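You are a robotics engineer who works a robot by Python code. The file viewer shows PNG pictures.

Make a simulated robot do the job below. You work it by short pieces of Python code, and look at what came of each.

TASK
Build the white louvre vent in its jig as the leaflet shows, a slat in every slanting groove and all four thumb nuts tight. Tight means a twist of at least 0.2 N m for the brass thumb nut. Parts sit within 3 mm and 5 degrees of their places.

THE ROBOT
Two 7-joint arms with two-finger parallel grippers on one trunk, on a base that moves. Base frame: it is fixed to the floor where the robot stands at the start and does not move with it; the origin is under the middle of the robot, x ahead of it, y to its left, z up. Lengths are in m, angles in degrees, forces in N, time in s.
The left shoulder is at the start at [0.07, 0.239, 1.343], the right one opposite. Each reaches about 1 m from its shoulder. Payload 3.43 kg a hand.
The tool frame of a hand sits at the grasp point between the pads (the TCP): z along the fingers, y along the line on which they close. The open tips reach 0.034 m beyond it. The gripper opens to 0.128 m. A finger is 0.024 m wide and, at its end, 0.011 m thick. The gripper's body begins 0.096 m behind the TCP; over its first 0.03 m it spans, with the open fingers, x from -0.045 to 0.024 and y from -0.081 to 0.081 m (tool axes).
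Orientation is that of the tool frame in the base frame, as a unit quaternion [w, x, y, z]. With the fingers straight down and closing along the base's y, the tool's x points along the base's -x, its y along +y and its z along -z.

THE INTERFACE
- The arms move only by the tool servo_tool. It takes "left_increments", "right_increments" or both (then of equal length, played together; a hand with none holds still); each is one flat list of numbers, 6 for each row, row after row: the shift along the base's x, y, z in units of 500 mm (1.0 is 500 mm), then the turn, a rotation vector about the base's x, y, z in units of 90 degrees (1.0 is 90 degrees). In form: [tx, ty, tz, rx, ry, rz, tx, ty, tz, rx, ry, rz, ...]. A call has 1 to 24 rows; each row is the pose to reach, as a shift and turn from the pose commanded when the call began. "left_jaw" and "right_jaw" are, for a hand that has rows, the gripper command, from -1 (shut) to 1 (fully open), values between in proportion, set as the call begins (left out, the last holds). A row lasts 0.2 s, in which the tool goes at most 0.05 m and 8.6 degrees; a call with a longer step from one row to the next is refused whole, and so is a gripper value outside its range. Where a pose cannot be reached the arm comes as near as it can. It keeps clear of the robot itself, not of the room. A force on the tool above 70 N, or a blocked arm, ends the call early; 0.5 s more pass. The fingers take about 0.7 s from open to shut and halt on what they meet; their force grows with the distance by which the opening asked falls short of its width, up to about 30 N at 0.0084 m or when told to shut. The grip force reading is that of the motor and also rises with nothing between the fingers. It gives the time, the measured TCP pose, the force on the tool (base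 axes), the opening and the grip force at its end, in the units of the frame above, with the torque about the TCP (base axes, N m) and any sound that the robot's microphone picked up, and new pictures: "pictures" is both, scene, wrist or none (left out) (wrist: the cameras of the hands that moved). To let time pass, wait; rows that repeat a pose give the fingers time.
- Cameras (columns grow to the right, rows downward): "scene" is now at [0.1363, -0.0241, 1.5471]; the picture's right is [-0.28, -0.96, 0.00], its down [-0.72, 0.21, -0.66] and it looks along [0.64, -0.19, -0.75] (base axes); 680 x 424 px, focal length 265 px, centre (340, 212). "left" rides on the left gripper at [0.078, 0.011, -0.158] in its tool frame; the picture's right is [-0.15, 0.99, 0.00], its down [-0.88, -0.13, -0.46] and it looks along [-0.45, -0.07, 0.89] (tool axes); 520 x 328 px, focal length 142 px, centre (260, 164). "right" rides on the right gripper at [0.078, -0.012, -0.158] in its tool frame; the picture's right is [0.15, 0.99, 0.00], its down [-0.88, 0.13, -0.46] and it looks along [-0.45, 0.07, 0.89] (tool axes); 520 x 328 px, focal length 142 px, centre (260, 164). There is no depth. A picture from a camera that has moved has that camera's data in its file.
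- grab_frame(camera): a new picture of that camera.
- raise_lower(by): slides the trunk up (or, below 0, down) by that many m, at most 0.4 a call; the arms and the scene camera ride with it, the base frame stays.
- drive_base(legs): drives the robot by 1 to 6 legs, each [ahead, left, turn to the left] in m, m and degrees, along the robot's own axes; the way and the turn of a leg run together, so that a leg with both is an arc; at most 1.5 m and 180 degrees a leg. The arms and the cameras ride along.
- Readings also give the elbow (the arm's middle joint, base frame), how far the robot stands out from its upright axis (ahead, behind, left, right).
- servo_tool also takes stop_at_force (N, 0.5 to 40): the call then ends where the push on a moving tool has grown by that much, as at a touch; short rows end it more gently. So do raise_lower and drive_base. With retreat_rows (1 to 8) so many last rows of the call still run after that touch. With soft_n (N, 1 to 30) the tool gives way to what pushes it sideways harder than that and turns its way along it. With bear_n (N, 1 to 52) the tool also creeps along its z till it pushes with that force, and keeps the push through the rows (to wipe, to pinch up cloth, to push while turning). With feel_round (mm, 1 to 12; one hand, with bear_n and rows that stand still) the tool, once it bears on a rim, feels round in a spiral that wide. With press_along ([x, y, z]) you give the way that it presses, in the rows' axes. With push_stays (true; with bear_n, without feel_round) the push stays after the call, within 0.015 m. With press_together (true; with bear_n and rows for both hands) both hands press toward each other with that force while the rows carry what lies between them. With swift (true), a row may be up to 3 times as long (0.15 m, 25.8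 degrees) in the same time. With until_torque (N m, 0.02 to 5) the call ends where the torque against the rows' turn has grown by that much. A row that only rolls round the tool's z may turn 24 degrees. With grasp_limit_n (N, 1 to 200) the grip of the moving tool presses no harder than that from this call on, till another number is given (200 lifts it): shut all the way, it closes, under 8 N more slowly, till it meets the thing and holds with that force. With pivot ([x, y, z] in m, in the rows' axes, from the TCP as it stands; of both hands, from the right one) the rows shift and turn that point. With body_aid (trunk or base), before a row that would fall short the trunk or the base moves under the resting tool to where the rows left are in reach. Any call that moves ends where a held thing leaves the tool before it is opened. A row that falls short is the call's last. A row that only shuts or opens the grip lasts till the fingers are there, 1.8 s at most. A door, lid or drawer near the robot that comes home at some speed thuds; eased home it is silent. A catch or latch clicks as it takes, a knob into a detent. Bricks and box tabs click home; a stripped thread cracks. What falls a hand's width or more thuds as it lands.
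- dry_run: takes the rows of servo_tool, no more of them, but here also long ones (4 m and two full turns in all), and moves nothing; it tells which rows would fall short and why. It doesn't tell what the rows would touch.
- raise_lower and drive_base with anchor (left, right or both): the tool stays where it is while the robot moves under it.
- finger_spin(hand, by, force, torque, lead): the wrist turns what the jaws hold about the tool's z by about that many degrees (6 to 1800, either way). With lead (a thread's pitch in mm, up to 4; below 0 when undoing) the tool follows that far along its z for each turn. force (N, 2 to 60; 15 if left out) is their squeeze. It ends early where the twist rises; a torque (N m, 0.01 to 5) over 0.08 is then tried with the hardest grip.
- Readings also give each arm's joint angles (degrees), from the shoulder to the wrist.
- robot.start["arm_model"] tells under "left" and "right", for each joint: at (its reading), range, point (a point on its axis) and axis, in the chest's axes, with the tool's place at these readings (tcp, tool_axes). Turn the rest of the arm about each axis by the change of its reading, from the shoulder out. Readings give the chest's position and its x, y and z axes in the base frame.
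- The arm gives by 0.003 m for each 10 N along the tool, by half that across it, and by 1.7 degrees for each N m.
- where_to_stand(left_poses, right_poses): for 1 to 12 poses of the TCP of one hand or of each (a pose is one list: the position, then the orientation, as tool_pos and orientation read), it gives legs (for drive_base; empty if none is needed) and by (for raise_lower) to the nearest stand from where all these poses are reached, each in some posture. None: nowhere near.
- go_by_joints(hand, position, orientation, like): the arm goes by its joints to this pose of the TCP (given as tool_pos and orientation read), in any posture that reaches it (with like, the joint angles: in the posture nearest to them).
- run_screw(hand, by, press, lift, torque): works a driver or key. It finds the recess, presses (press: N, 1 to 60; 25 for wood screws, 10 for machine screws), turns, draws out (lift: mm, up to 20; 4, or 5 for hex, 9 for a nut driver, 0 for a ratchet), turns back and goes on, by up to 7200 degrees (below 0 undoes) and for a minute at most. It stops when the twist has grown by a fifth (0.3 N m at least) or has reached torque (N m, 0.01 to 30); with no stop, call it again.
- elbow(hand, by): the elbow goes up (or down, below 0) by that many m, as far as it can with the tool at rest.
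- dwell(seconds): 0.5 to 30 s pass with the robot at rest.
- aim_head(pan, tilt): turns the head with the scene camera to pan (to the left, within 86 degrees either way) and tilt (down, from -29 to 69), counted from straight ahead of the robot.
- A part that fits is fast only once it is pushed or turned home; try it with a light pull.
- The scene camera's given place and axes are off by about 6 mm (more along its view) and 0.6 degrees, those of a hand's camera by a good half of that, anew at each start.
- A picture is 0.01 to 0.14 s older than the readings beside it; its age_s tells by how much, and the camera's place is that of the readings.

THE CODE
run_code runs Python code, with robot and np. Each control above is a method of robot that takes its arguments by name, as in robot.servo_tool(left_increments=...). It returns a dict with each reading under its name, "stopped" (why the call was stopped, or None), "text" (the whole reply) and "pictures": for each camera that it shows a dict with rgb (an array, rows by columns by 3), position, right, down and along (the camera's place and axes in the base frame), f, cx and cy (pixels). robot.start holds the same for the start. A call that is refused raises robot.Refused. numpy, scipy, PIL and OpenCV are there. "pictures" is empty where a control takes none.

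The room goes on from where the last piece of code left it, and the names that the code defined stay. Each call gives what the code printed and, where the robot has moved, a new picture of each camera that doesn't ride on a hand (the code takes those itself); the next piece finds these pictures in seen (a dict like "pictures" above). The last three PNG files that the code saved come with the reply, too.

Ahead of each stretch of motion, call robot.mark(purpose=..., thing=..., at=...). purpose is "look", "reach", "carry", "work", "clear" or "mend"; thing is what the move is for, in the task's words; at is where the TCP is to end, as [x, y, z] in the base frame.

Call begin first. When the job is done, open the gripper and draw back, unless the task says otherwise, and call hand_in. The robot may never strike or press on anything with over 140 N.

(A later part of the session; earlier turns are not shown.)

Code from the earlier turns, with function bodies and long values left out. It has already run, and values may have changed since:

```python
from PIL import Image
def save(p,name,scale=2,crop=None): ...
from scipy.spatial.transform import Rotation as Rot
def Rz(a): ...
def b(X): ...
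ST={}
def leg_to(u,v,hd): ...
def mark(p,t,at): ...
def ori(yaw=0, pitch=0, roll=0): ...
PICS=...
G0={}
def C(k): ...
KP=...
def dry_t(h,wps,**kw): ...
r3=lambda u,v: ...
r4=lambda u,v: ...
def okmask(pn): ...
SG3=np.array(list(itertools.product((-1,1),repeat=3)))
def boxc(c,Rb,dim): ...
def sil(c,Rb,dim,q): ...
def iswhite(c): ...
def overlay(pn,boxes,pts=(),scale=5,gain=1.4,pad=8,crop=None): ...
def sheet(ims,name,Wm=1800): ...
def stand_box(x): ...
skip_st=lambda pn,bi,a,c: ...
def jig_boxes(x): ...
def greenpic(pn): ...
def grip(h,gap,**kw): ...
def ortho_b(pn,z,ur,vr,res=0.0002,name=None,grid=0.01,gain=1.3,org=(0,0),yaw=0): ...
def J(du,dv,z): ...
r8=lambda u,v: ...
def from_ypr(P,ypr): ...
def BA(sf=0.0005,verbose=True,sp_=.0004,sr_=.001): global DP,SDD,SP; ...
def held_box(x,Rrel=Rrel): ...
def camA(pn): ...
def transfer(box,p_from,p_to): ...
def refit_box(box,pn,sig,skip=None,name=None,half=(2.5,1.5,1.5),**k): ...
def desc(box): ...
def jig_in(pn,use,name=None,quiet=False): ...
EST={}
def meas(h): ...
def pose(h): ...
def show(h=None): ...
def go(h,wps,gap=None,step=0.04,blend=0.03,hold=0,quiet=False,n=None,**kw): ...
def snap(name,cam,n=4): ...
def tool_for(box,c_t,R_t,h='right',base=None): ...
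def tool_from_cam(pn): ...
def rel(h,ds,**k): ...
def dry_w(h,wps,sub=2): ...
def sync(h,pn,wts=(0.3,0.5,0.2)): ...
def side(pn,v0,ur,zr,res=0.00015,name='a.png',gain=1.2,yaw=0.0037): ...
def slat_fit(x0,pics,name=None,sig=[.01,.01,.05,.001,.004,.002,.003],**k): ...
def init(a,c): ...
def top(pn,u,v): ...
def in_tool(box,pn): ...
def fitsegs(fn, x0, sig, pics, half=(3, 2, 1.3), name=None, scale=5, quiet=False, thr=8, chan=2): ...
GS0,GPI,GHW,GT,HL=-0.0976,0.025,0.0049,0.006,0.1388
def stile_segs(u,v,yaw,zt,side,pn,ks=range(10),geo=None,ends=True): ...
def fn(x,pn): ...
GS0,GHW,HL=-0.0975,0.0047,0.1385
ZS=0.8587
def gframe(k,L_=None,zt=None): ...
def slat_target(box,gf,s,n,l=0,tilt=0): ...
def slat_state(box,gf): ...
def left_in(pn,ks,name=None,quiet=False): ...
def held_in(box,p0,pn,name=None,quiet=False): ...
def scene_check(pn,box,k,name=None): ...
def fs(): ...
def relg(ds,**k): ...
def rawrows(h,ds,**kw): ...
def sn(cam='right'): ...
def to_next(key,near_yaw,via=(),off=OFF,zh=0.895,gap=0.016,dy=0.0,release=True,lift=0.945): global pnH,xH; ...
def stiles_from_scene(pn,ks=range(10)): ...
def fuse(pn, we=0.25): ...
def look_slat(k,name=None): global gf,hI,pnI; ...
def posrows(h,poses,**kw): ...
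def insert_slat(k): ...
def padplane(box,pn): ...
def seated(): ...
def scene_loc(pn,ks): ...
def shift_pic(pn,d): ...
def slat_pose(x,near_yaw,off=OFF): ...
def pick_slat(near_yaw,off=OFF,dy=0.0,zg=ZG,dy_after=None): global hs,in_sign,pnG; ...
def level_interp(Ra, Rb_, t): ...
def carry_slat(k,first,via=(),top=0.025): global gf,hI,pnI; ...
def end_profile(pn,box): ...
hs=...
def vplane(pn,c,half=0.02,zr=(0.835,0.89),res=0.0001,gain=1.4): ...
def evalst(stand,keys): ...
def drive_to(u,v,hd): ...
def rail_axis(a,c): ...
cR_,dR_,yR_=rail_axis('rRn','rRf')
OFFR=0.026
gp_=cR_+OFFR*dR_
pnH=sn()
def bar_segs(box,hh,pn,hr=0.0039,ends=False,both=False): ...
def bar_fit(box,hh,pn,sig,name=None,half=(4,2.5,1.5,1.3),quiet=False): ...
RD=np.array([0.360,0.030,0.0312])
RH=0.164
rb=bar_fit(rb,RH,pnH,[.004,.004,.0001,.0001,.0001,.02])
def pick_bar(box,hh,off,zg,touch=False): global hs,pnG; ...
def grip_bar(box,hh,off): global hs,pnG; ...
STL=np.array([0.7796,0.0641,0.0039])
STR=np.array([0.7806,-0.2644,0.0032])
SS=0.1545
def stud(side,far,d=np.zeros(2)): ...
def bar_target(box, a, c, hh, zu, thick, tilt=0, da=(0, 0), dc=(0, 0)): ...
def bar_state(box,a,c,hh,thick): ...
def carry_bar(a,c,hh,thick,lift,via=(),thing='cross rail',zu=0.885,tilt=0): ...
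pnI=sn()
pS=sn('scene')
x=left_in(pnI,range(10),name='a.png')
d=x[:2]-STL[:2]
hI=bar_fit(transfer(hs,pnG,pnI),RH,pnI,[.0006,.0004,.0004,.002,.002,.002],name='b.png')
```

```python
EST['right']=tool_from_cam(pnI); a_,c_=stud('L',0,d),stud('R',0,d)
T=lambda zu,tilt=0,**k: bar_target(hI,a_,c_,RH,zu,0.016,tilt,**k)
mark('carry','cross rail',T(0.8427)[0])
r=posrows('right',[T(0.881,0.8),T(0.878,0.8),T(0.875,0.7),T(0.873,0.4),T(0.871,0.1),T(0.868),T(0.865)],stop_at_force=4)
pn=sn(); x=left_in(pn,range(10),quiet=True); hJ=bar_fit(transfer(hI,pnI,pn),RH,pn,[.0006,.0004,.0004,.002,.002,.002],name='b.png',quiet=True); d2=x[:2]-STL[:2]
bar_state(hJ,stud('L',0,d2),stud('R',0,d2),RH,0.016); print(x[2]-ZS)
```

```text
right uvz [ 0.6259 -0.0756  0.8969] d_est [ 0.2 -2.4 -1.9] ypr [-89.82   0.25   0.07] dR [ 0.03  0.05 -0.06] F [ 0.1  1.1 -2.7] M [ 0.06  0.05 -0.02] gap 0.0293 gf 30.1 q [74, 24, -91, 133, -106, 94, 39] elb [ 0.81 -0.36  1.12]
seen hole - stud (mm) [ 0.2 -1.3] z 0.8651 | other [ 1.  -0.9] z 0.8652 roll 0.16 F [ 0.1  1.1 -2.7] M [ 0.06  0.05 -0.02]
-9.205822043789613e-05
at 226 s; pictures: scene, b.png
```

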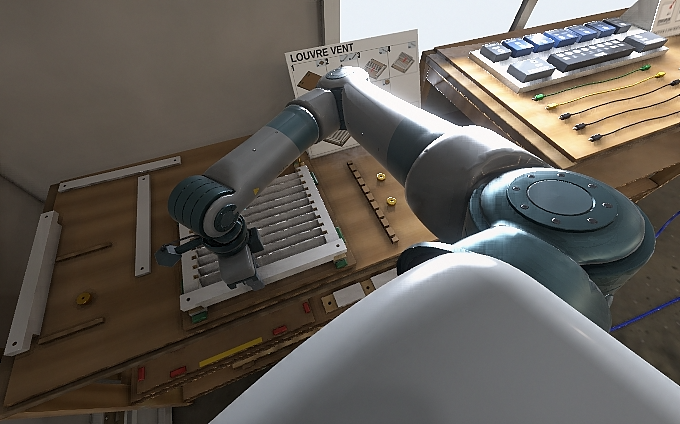

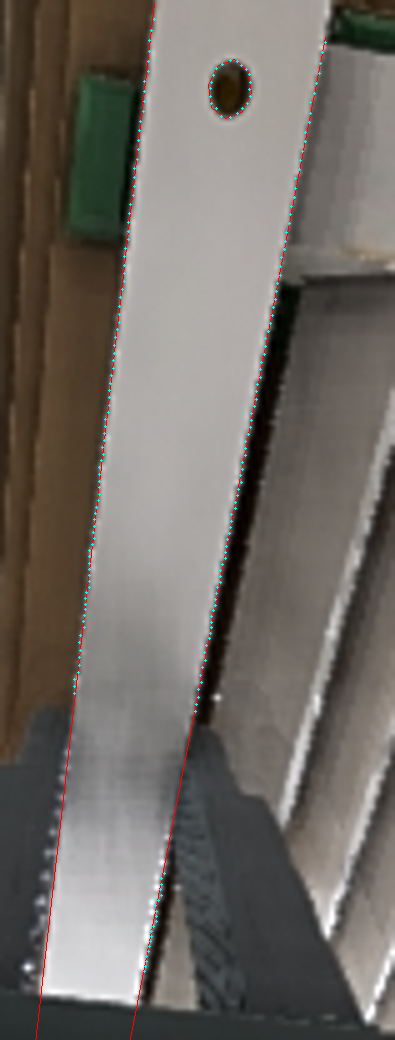

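```python
EST['right']=tool_from_cam(pn); hI=hJ; pnI=pn; a_,c_=stud('L',0,d2),stud('R',0,d2)
r=posrows('right',[T(0.862),T(0.859),T(0.856),T(0.852),T(0.848),T(0.844),T(0.842),T(0.840),T(0.838)],stop_at_force=9)
pn=sn(); x=left_in(pn,range(10),quiet=True); hJ=bar_fit(transfer(hI,pnI,pn),RH,pn,[.0006,.0004,.0004,.002,.002,.002],name='b.png',quiet=True); d2=x[:2]-STL[:2]
bar_state(hJ,stud('L',0,d2),stud('R',0,d2),RH,0.016); print(x[2]-ZS)
Image.fromarray(np.clip(C(pn)['rgb']*1.2,0,255).astype(np.uint8)).resize((1560,984),Image.BICUBIC).save('a.png')
```

```text
right uvz [ 0.6265 -0.0749  0.8778] d_est [ 0.4 -2.2  6.1] ypr [-89.82  -0.16   0.01] dR [-0.08 -0.25  0.14] F [-0.  -0.6  0. ] M [0.07 0.03 0.04] gap 0.0293 gf 29.7 q [72, 24, -93, 132, -109, 93, 38] elb [ 0.8  -0.36  1.11]
["stopped in row 9 (right hand): the force on the tool changed by as much as was asked; the commanded pose now lies on the row's line, as far along as the tool got"]
seen hole - stud (mm) [0.3 0. ] z 0.8429 | other [1.4 0.4] z 0.8431 roll -0.23 F [-0.  -0.6  0. ] M [0.07 0.03 0.04]
-0.0002930715969906572
at 229 s; pictures: scene, b.png, a.png
```

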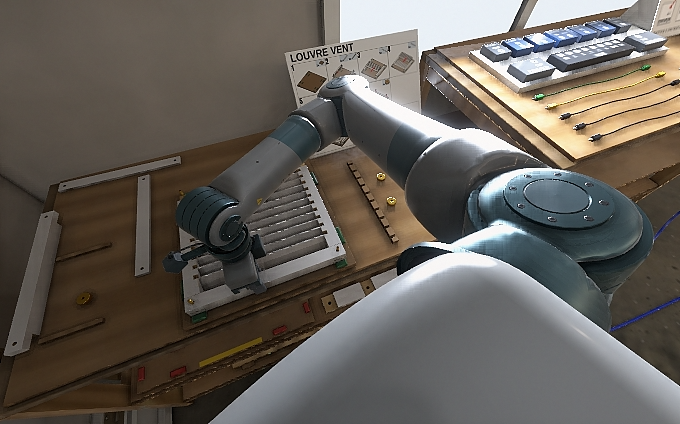

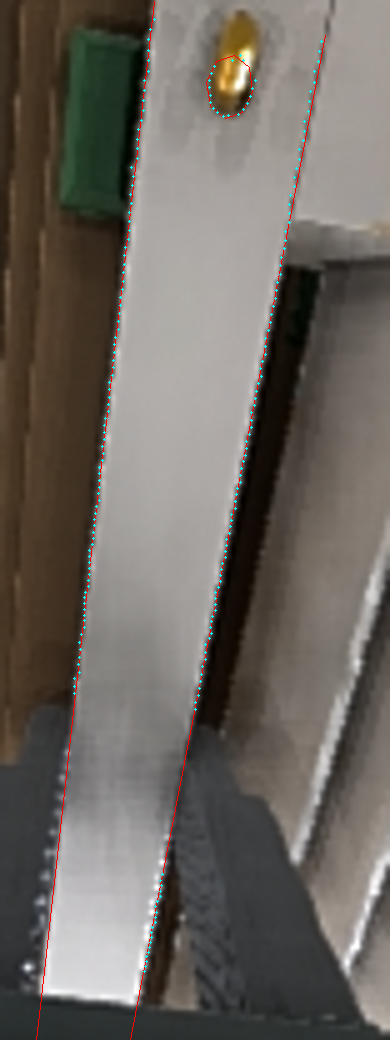

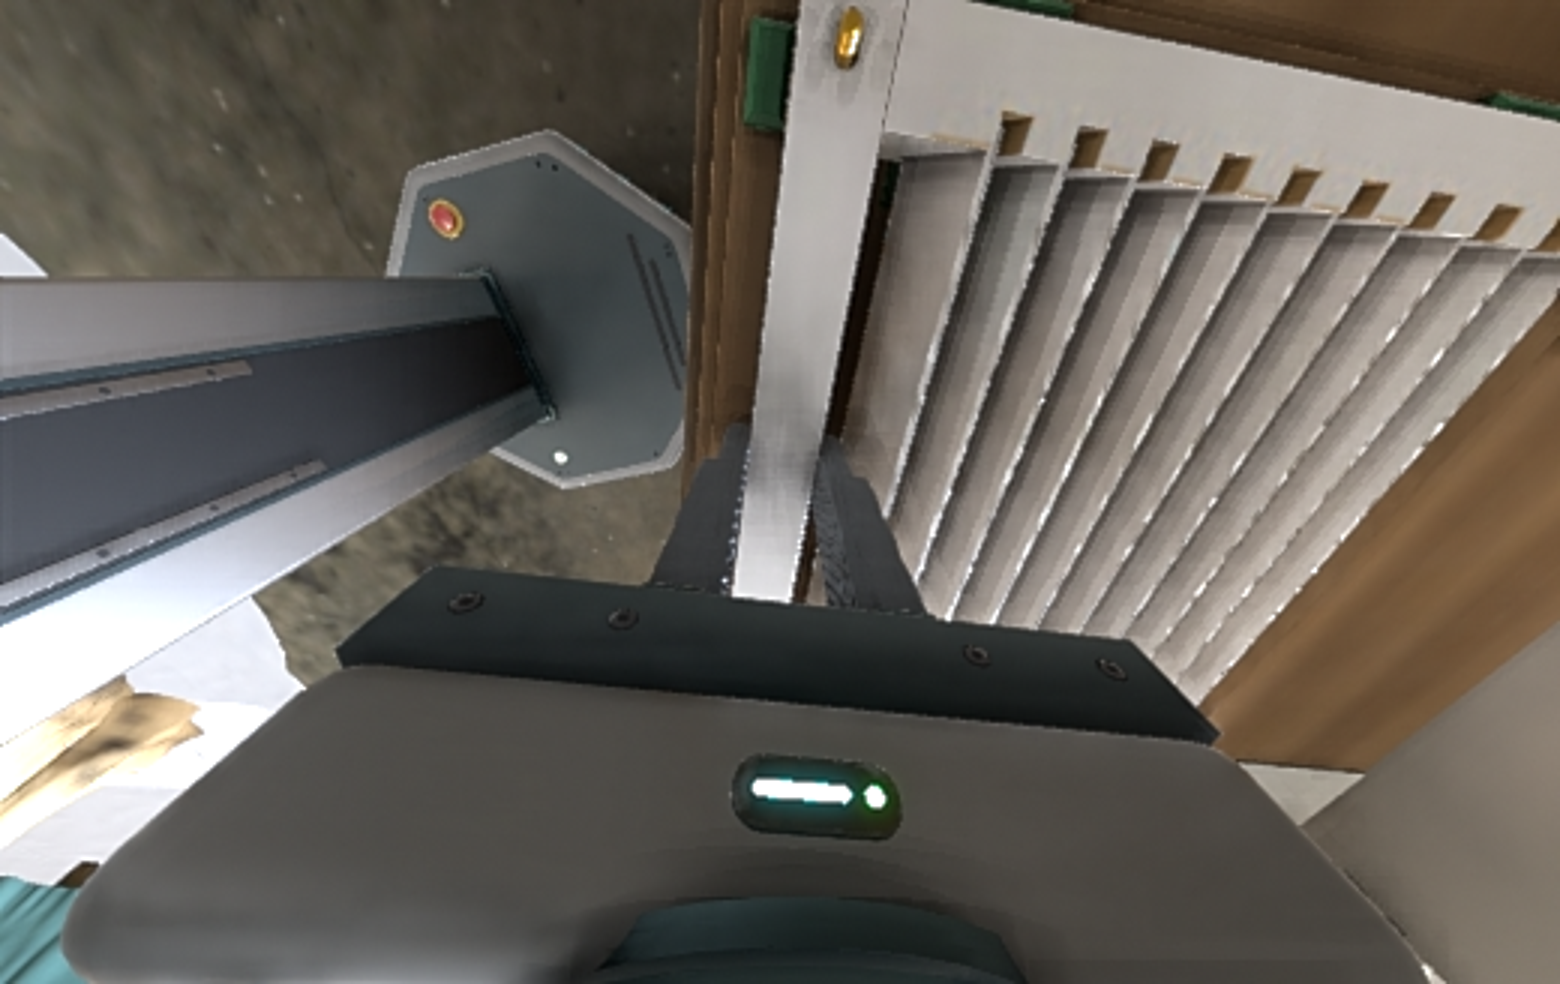

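```python
KP['railLh']=([0.869,0.408,0.945],KP['railL'][1]); KP['farh']=([0.9345,-0.075,0.945],KP['far'][1]); KP['sBh']=([1.137,0.21,0.93],KP['sB'][1])
evalst((0.248,-0.08,55,1.22),['railL','railLh','far','farh','sB','sBh','sA','pL','pR','pRh','nL','FL'])
mark('clear','cross rail',[0.626,-0.074,0.96])
grip('right',0.036); P=b(pose('right')[0])
go('right',[([P[0],P[1],0.91],None),([P[0]+0.03,P[1],0.96],None)],step=0.035)
print(leg_to(0.248,-0.08,55))
```

```text
(0.248, -0.08, 55, 1.22)
   railL [ 83.  24. -99.  58. -89.  77.  88.]  38 [0.83 0.08 1.17]
   railLh [  92.   25. -102.   62.  -83.   81.   90.]  34 [0.84 0.07 1.23]
   far [ 61.  90. -79. 115. -98.  74.  -9.]  29 [ 0.85 -0.39  1.21]
   farh [ 66.  92. -73. 117. -92.  83. -10.]  27 [ 0.84 -0.4   1.22]
   sB [ 78.  32. -88.  18. -88.  79. 131.]  16 [0.86 0.02 1.14]
   sBh [ 87.  39. -97.  31. -84.  84. 138.]  29 [ 0.88 -0.01  1.2 ]
   sA [ 80.  55. -96.  87. -95.  75.  88.]  40 [ 0.91 -0.14  1.17]
   pL [  80.   72.  -94.  125. -100.   81.  110.]  19 [ 0.9  -0.26  1.19]
   pR [  44.  122.  -89.  138. -105.   48.   78.]  6 [ 0.71 -0.5   1.36]
   pRh [ 54. 127. -85. 140. -95.  59.  71.]  4 [ 0.67 -0.52  1.36]
   nL [  83.   35. -102.   98.  -98.   75.   74.]  40 [0.87 0.01 1.17]
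   FL [ 83.  73. -94. 107. -95.  81.  45.]  34 [ 0.9  -0.27  1.2 ]
right uvz [ 0.6557 -0.0756  0.9576] d_est [-0.8 -0.7 -2.4] ypr [-89.82  -0.09  -0.08] dR [-0.09  0.08 -0.  ] F [ 0.8 -0.4 -0.5] M [ 0.01  0.   -0.01] gap 0.0355 gf 0.0 q [80, 26, -85, 132, -97, 96, 35] elb [ 0.82 -0.37  1.16]
[0.04725867904722547, 0.05904836616241329, 34.7]
at 231 s; pictures: scene
```

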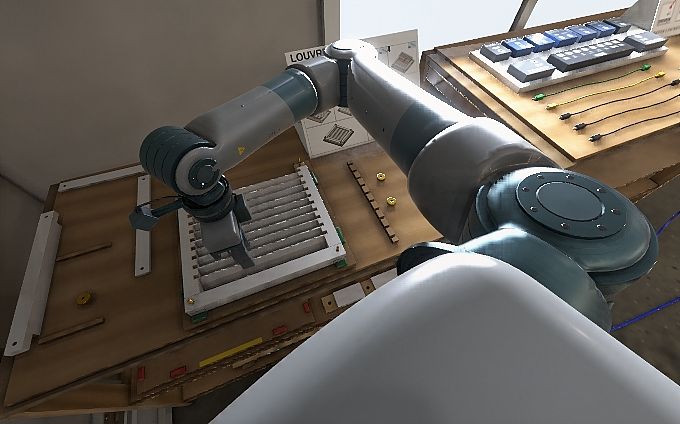

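```python
print(ST['stands out'], ST['left_elbow'], b(ST['left_elbow']))
mark('reach','cross rail',[0.869,0.408,0.86])
drive_to(0.246,-0.08,55)
print(ST['stands out'], b(ST['left_elbow']), ST['head pan, tilt'])
```

```text
[0.538, 0.299, 0.416, 0.467] [0.5394, 0.0687, 1.536] [0.5282 0.1293 1.536 ]
None [ 0.2472 -0.0802 55.1   ]
left uvz [0.1674 0.4149 1.0123] d_est [0. 0. 0.] ypr [89.77  0.14 -0.33] dR [0. 0. 0.] F [-0.1 -0.8  0. ] M [0.   0.   0.03] gap 0.0504 gf 0.0 q [140, -12, 144, 144, 80, 31, 113] elb [0.31 0.31 1.53]
right uvz [0.5365 0.2188 0.959 ] d_est [0. 0. 0.] ypr [-55.09  -0.05   0.1 ] dR [0. 0. 0.] F [-0.1 -0.5  0.7] M [0.01 0.02 0.01] gap 0.0355 gf 0.0 q [80, 26, -85, 132, -97, 96, 35] elb [0.84 0.07 1.17]
[0.538, 0.299, 0.415, 0.468] [0.3139 0.3146 1.5349] [-42.0, 55.0]
at 233 s; pictures: scene
```

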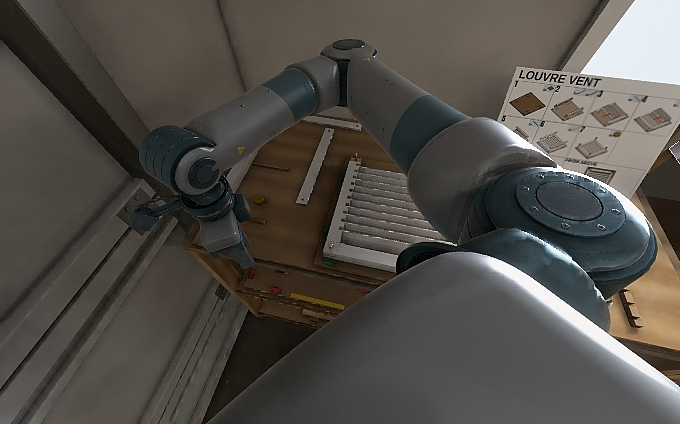

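```python
mid,dd,ang=rail_axis('rLn','rLf'); g=mid+OFFR*dd; print(mid,ang,g)
P,Rm=pose('right'); P=b(P); R1=ori(ang+180)
wps=[(P+(np.array([g[0],g[1],0.945])-P)*t,level_interp(Rm,R1,t)) for t in (0.25,0.5,0.75,0.97)]+[([g[0],g[1],0.905],R1)]
t_=dry_w('right',wps); print(t_)
if 'every row' in t_:
    mark('reach','cross rail',[g[0],g[1],0.863]); go('right',wps,gap=0.05,step=0.045)
    pnH=sn(); box0=(np.array([*mid,0.842-RD[2]/2]),Rz(np.radians(ang)),np.array(RD))
    bx=bar_fit(box0,RH,pnH,[.004,.004,.001,.0001,.0001,.02],name='b.png'); print(bx[0],np.degrees(np.arctan2(bx[1][1,0],bx[1][0,0])))
    Image.fromarray(np.clip(C(pnH)['rgb']*1.2,0,255).astype(np.uint8)).resize((1560,984),Image.BICUBIC).save('a.png')
```

```text
[0.844  0.4076] 0.7210355162685643 [0.87  0.408]
every row is in reach
right uvz [0.8709 0.4078 0.9051] d_est [ 1.  -0.1  0.1] ypr [-179.12   -0.11    0.01] dR [ 0.01 -0.11  0.16] F [-0.3 -0.7 -0.5] M [-0.02 -0.   -0.01] gap 0.0506 gf 0.1 q [78, 26, -79, 63, -102, 90, 90] elb [0.84 0.07 1.15]
[-0.0004  0.0006  0.0001 -0.      0.      0.0023  0.0003 -0.0002] sd [0.33 0.1  0.96 0.1  0.1  0.73 0.16 0.13] {'Rx90': (297, 0.11)}
[0.8436 0.4082 0.8265] 0.8554503535167955
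at 237 s; pictures: scene, b.png, a.png
```

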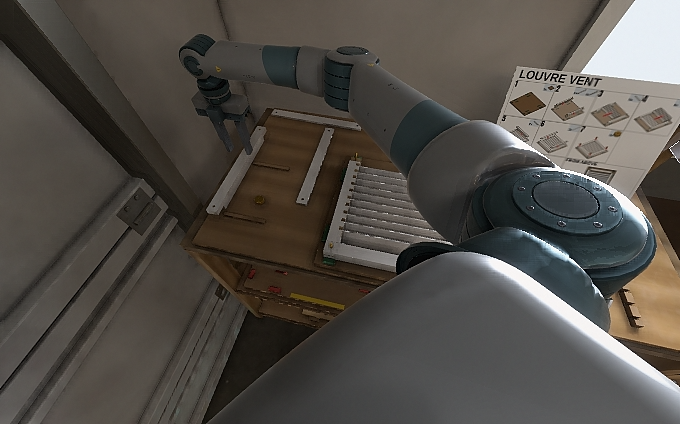

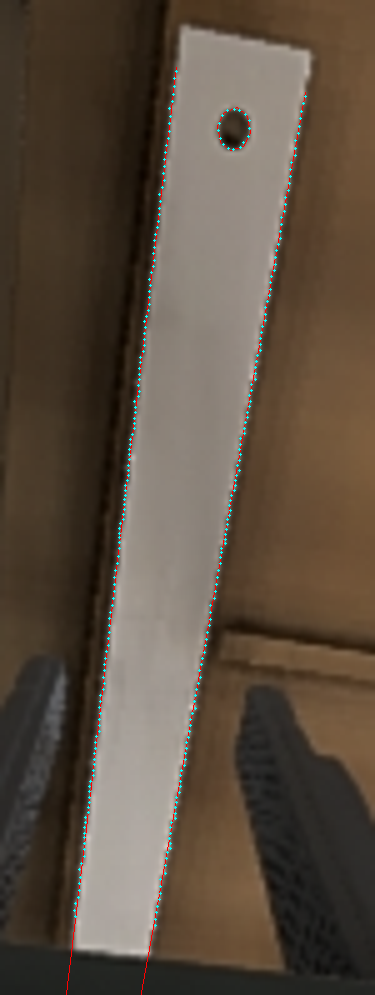

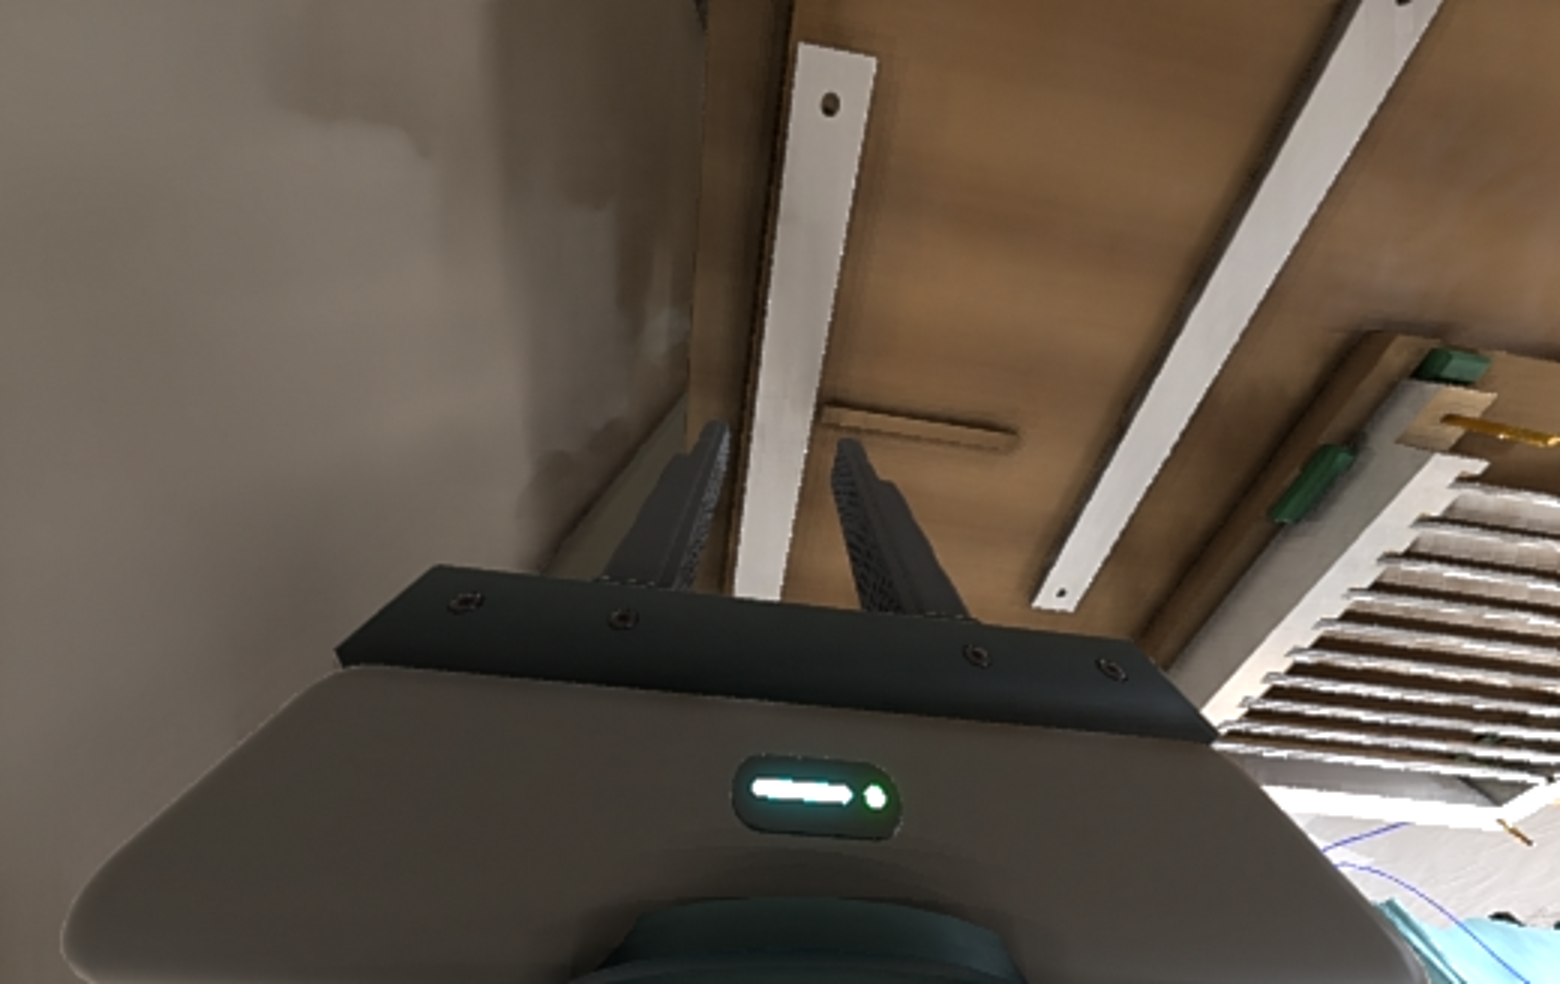

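```python
print(GS0,GPI,GHW,HL, STL[0]+GS0+9*GPI, STL[0]+GS0+9*GPI+GHW, stud('L',1))
ok=pick_bar(bx,RH,OFFR,0.863)
```

```text
-0.0975 0.025 0.0047 0.1385 0.9070999999999999 0.9117999999999999 [0.9341 0.0647]
right uvz [0.8692 0.4074 0.8633] d_est [-0.4 -0.8  0.3] ypr [-179.12   -0.11    0.01] dR [ 0.01 -0.11  0.03] F [-0.5 -0.8  0.6] M [ 0.04 -0.06  0.02] gap 0.0293 gf 30.0 q [75, 25, -80, 60, -104, 86, 88] elb [0.83 0.07 1.13]
[ 0.0015 -0.0007  0.      0.      0.     -0.0006  0.0002 -0.0001] sd [0.12 0.11 0.1  0.1  0.1  0.85 0.09 0.09] {'Rx91': (226, 0.11)}
in tool [-0.0246  0.0003  0.0364] [-0.01 -0.11  0.03]
at 241 s; pictures: scene, c.png
```

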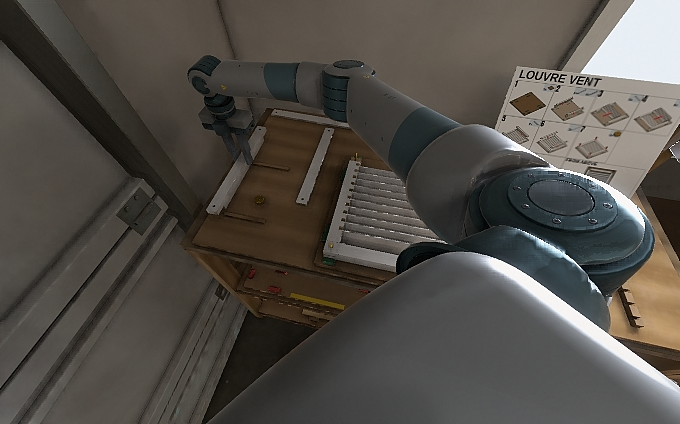

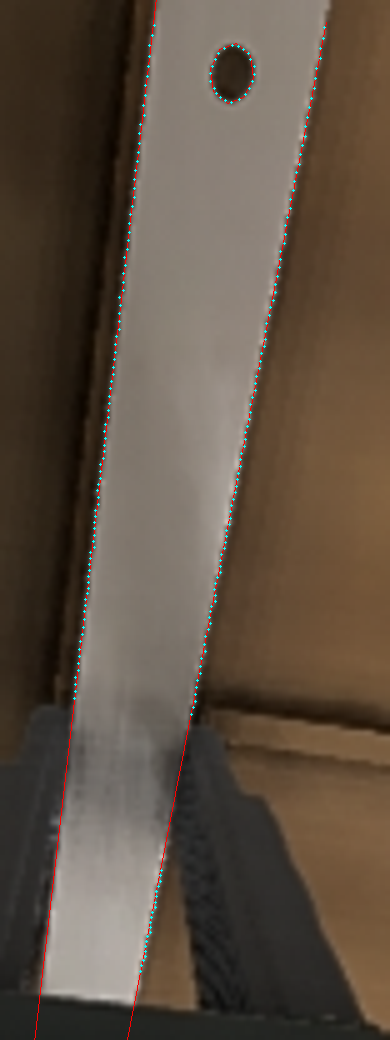

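```python
ok=carry_bar(stud('L',1),stud('R',1),RH,0.016,0.948,zu=0.885,tilt=0.8)
if ok:
    pnI=sn(); x=left_in(pnI,range(10),name='a.png'); d=x[:2]-STL[:2]; print(d,x[2]-ZS)
    hI=bar_fit(transfer(hs,pnG,pnI),RH,pnI,[.0006,.0004,.0004,.002,.002,.002],name='b.png')
    bar_state(hI,stud('L',1,d),stud('R',1,d),RH,0.016)
    Image.fromarray(np.clip(C(pnI)['rgb']*1.2,0,255).astype(np.uint8)).resize((1560,984),Image.BICUBIC).save('c.png')
```

```text
right uvz [ 0.9332 -0.0741  0.9256] d_est [-1.   0.4  1.8] ypr [-90.15   0.11  -0.98] dR [-0.29  0.1  -0.36] F [-0.   0.2 -2.1] M [ 0.04 -0.01  0.02] gap 0.0293 gf 30.2 q [68, 92, -80, 117, -95, 80, -9] elb [ 0.84 -0.39  1.23]
[0.7803 0.0646 0.8596 0.0032] sd [0.14 0.09 0.19 0.73] {'Rx92': (197, 0.11)}
[0.0007 0.0005] 0.0008942269917286971
[-0.      0.0001  0.     -0.0001  0.0002 -0.0001  0.0002 -0.0002] sd [0.2  0.11 0.39 1.99 1.94 0.81 0.11 0.09] {'Rx92': (225, 0.1)}
seen hole - stud (mm) [-0.9  0.7] z 0.8864 | other [-3.4  1.3] z 0.8919 roll 0.36 F [-0.   0.2 -2.1] M [ 0.04 -0.01  0.02]
at 246 s; pictures: scene, a.png, b.png, c.png
```

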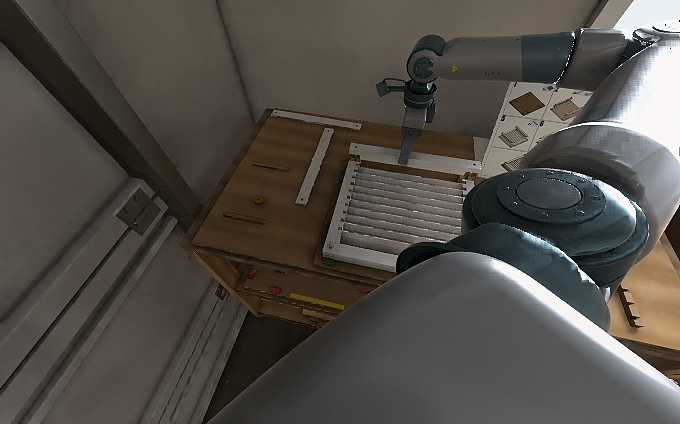

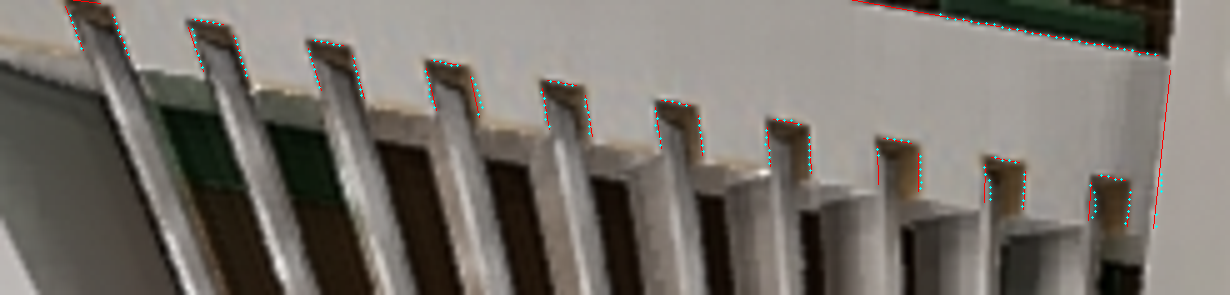

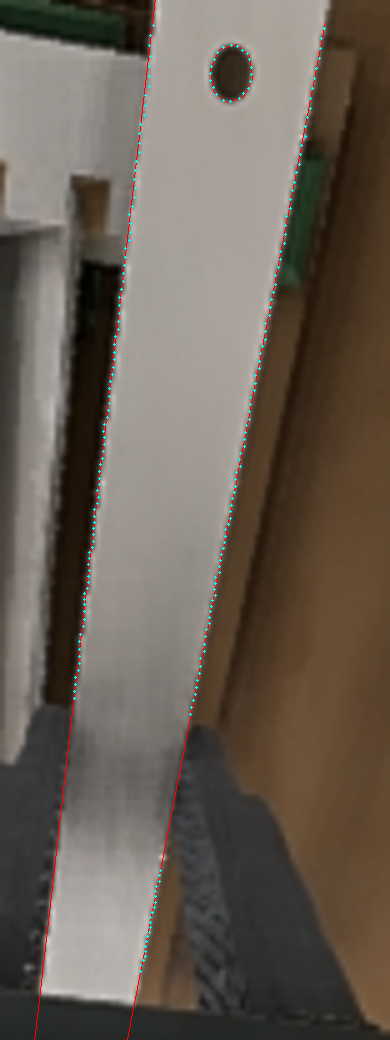

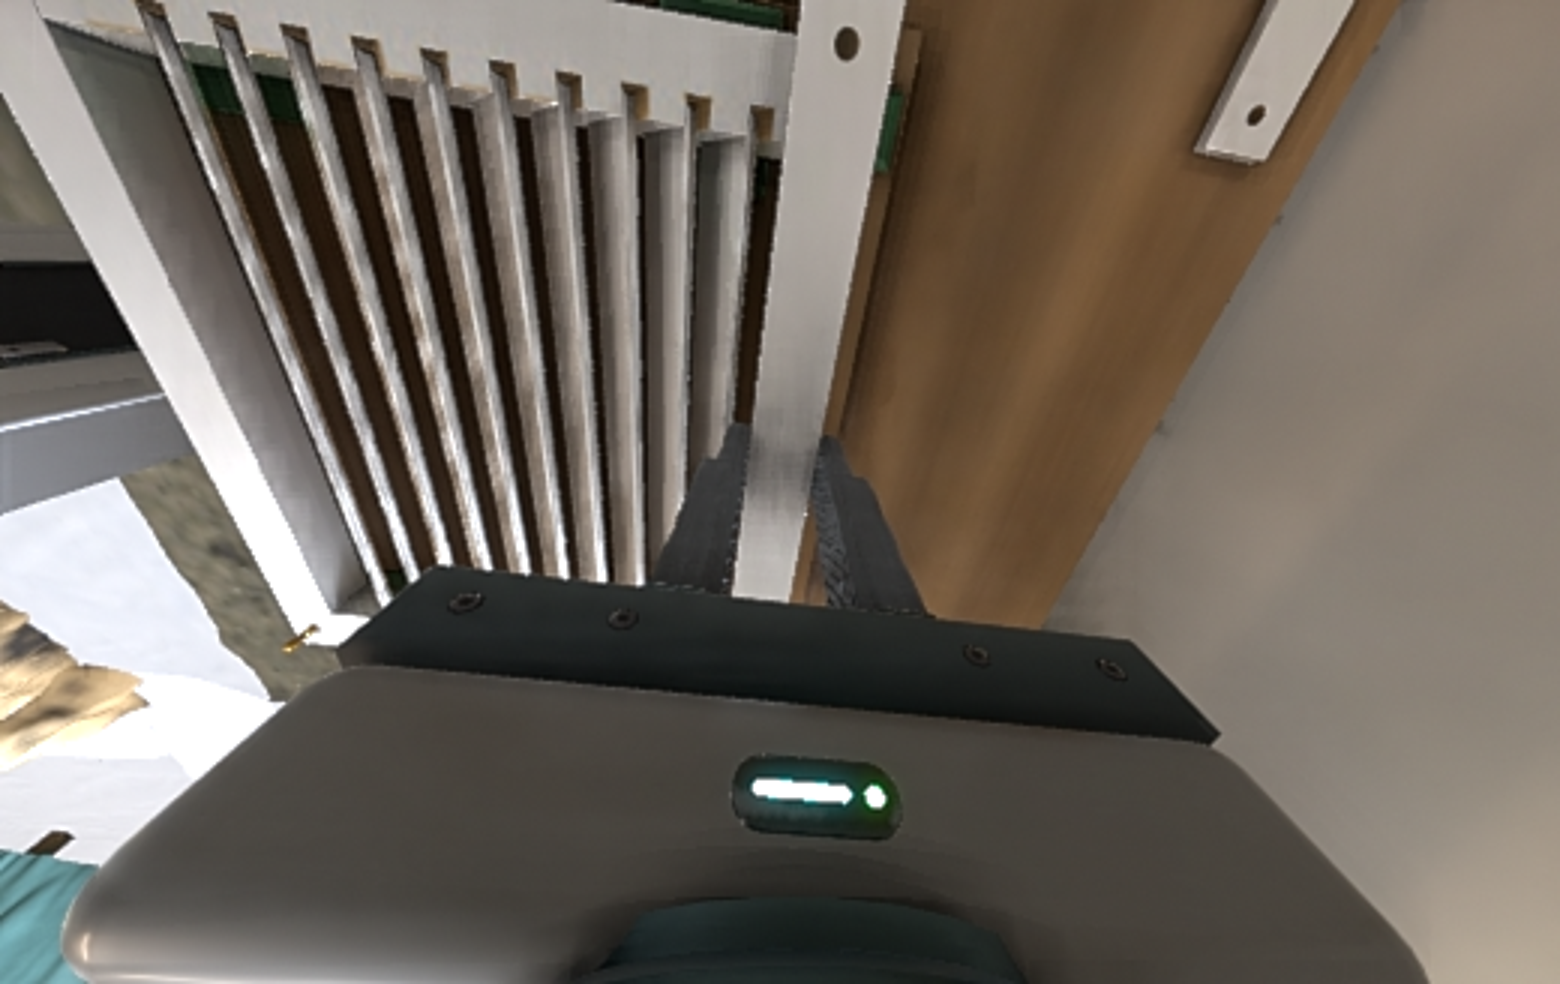

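```python
EST['right']=tool_from_cam(pnI); a_,c_=stud('L',1,d),stud('R',1,d)+[0.0009,0]; dz=x[2]-ZS
T=lambda zu,tilt=0,**k: bar_target(hI,a_,c_,RH,zu+dz,0.016,tilt,**k)
def relook(far,thick=0.016):
    global hI,pnI,a_,c_,dz
    pn=sn(); x=left_in(pn,range(10),quiet=True); hI=bar_fit(transfer(hI,pnI,pn),RH,pn,[.0006,.0004,.0004,.002,.002,.002],name='b.png',quiet=True); pnI=pn; d2=x[:2]-STL[:2]; dz=x[2]-ZS
    a_,c_=stud('L',far,d2),stud('R',far,d2)+[0.0009,0]; bar_state(hI,a_,c_,RH,thick); print('dz',round(dz,4)); EST['right']=tool_from_cam(pn)
r=posrows('right',[T(0.882,0.8),T(0.879,0.8),T(0.877,0.8),T(0.875,0.8)],stop_at_force=4)
relook(1)
```

```text
right uvz [ 0.9362 -0.0752  0.9132] d_est [-0.  -0.8 -1.7] ypr [-89.09  -0.3   -0.87] dR [-0.07 -0.04  0.45] F [ 0.   0.  -2.4] M [0.04 0.   0.04] gap 0.0293 gf 29.9 q [67, 92, -80, 116, -96, 78, -10] elb [ 0.84 -0.39  1.23]
seen hole - stud (mm) [-0.4 -0.1] z 0.8746 | other [3.  0.6] z 0.879 roll -0.09 F [ 0.   0.  -2.4] M [0.04 0.   0.04]
dz 0.0002
at 247 s; pictures: scene, b.png
```

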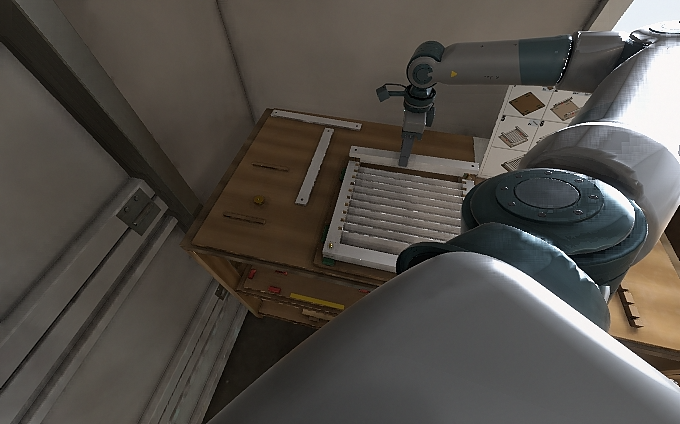

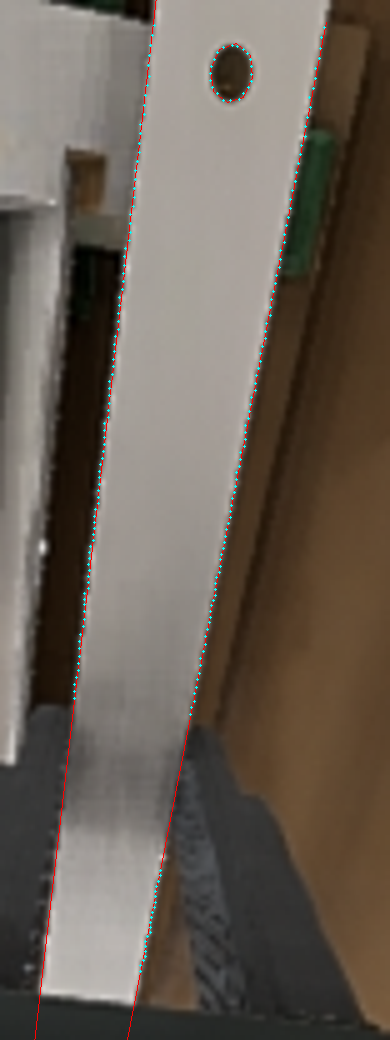

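```python
r=posrows('right',[T(0.875,0.8),T(0.875,0.8),T(0.874,0.6),T(0.872,0.4),T(0.870,0.1),T(0.867),T(0.864)],stop_at_force=4)
relook(1)
```

```text
right uvz [ 0.935  -0.0759  0.9002] d_est [-1.3  0.2 -1.2] ypr [-89.74  -0.34  -0.3 ] dR [-0.2  -0.14 -0.05] F [-0.7 -0.5 -1.9] M [-0.03 -0.02 -0.08] gap 0.0293 gf 30.7 q [66, 92, -81, 116, -97, 76, -10] elb [ 0.84 -0.39  1.23]
seen hole - stud (mm) [1.  0.1] z 0.8638 | other [-0.3  0.7] z 0.8659 roll -0.24 F [-0.7 -0.5 -1.9] M [-0.03 -0.02 -0.08]
dz 0.0009
at 249 s; pictures: scene, b.png
```

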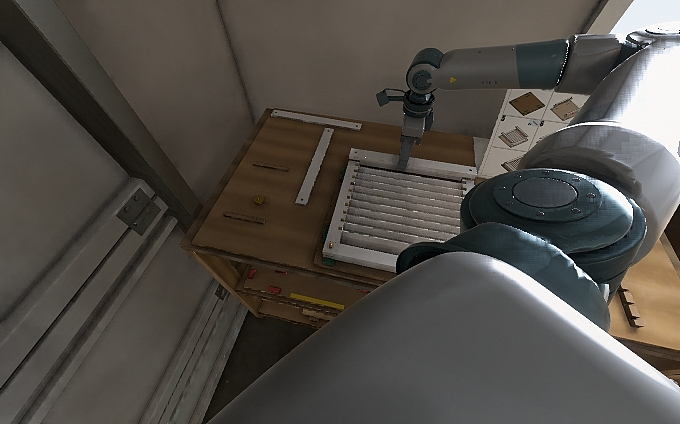

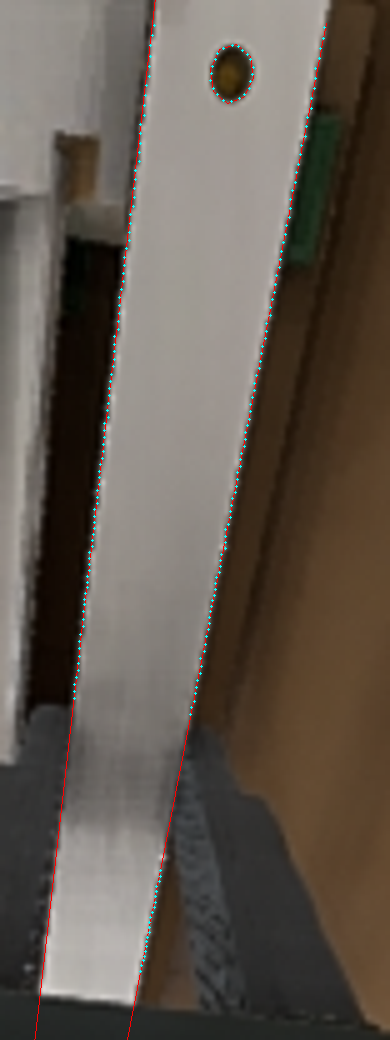

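```python
a_=a_+[0.0003,0]; c_=c_+[-0.0002,0]
r=posrows('right',[T(0.861),T(0.858),T(0.855),T(0.851),T(0.847),T(0.844),T(0.842),T(0.840),T(0.838)],stop_at_force=8)
relook(1)
Image.fromarray(np.clip(C(pnI)['rgb']*1.2,0,255).astype(np.uint8)).resize((1560,984),Image.BICUBIC).save('c.png')
```

```text
right uvz [ 0.9349 -0.076   0.8797] d_est [-1.8 -0.6  3.8] ypr [-89.82  -0.15   0.17] dR [ 0.11 -0.05 -0.23] F [ 0.7 -0.  -1.4] M [-0.03 -0.01  0.  ] gap 0.0293 gf 29.7 q [63, 91, -83, 115, -98, 72, -10] elb [ 0.85 -0.39  1.22]
["stopped in row 9 (right hand): the force on the tool changed by as much as was asked; the commanded pose now lies on the row's line, as far along as the tool got"]
seen hole - stud (mm) [ 0.3 -0.1] z 0.8429 | other [-0.8  0.5] z 0.8424 roll 0.2 F [ 0.7 -0.  -1.4] M [-0.03 -0.01  0.  ]
dz 0.0001
at 251 s; pictures: scene, b.png, c.png
```

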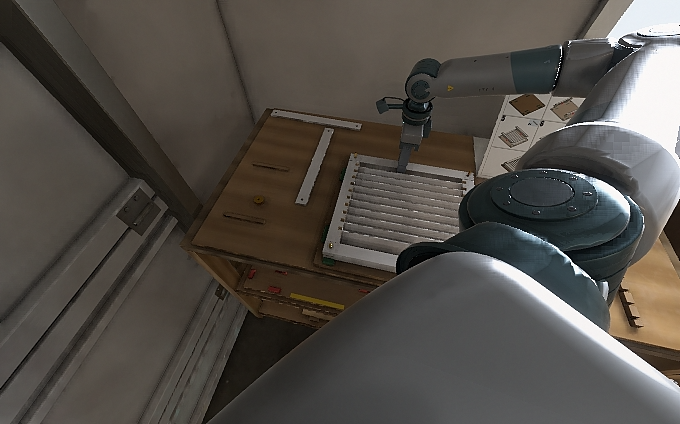

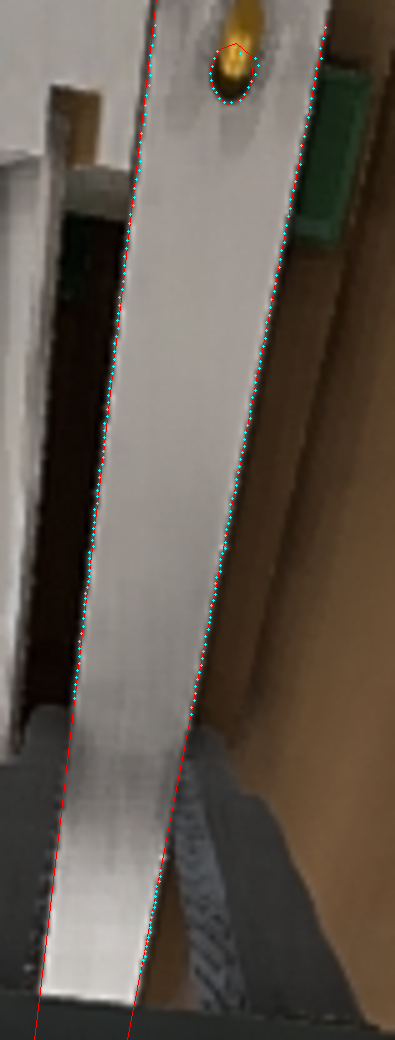

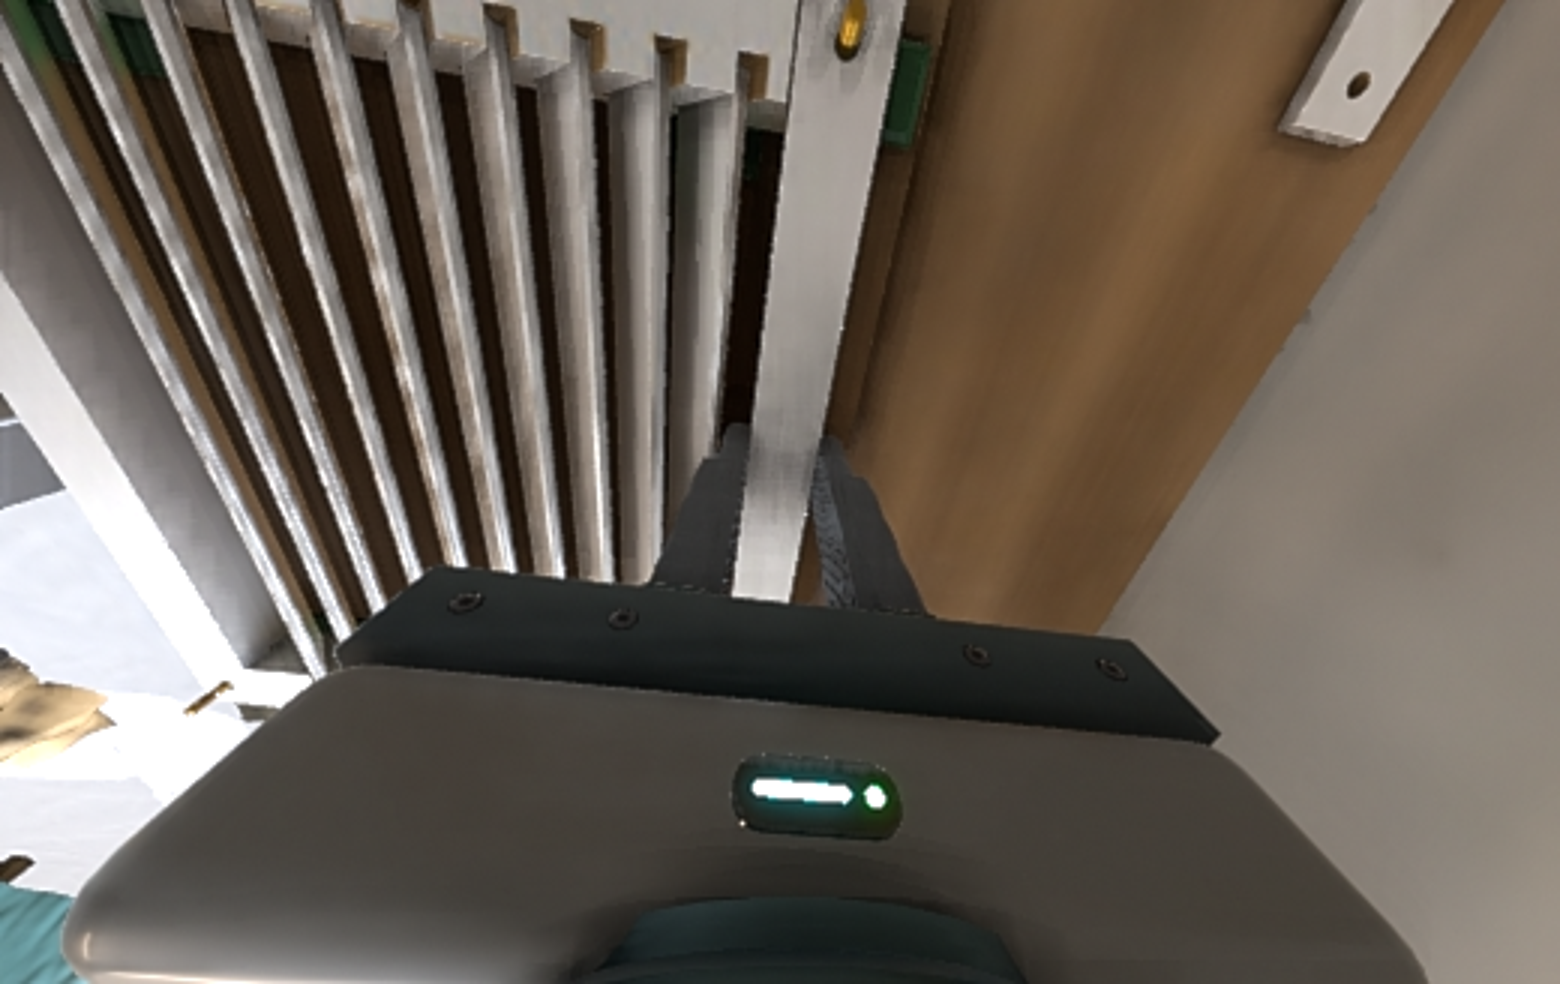

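```python
SD=np.array([0.339,0.032,0.007]); SH=0.1545; OFFS=0.025
G0['sAf']=np.array([1.0845,0.189,0.8175])
mark('clear','cross rail',[0.935,-0.076,0.925]); grip('right',0.0335); P,Rm=pose('right'); P=b(P)
go('right',[([P[0],P[1],0.905],None)],step=0.013)
mid,dd,ang=rail_axis('sAn','sAf'); g=mid+OFFS*dd; print(mid,ang,g)
P,Rm=pose('right'); P=b(P); R1=ori(ang+180); A_=np.array([P[0],P[1]+0.02,0.935]); B_=np.array([g[0],g[1],0.935])
wps=[(A_+(B_-A_)*t,level_interp(Rm,R1,0.08+0.9*t)) for t in (0,0.33,0.66,0.97)]+[([g[0],g[1],0.872],R1)]
t_=dry_w('right',wps); print(t_)
if 'every row' in t_:
    mark('reach','cover strip',[g[0],g[1],0.846]); go('right',wps,gap=0.05,step=0.04,blend=0.025)
    pnH=sn(); box0=(np.array([*mid,0.818-SD[2]/2]),Rz(np.radians(ang)),SD)
    bx=bar_fit(box0,SH,pnH,[.004,.004,.001,.0001,.0001,.02],name='b.png'); print(bx[0],np.degrees(np.arctan2(bx[1][1,0],bx[1][0,0])))
    Image.fromarray(np.clip(C(pnH)['rgb']*1.2,0,255).astype(np.uint8)).resize((1560,984),Image.BICUBIC).save('a.png')
```

```text
right uvz [ 0.9343 -0.0762  0.9039] d_est [-1.7 -1.  -1.1] ypr [-89.82   0.2    0.64] dR [0.47 0.35 0.  ] F [-0.2 -0.4 -0.8] M [ 0.01  0.   -0.01] gap 0.0336 gf 0.1 q [65, 93, -80, 116, -96, 75, -10] elb [ 0.84 -0.39  1.23]
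[0.9298 0.1881] 0.3291777105598247 [0.9548 0.1883]
every row is in reach
right uvz [0.9532 0.187  0.8713] d_est [-1.6 -1.3 -0.7] ypr [-179.57   -0.1     0.24] dR [ 0.24 -0.1   0.1 ] F [-0.9 -0.6  0. ] M [ 0.02 -0.05  0.03] gap 0.0503 gf 0.1 q [68, 56, -75, 89, -103, 86, 87] elb [ 0.9  -0.15  1.14]
[ 0.0009 -0.0006  0.0001 -0.      0.      0.0001  0.0001 -0.0001] sd [0.31 0.09 0.95 0.1  0.1  0.74 0.17 0.13] {'Rx96': (291, 0.1)}
[0.9307 0.1875 0.8146] 0.33352120434904386
at 257 s; pictures: scene, b.png, a.png
```

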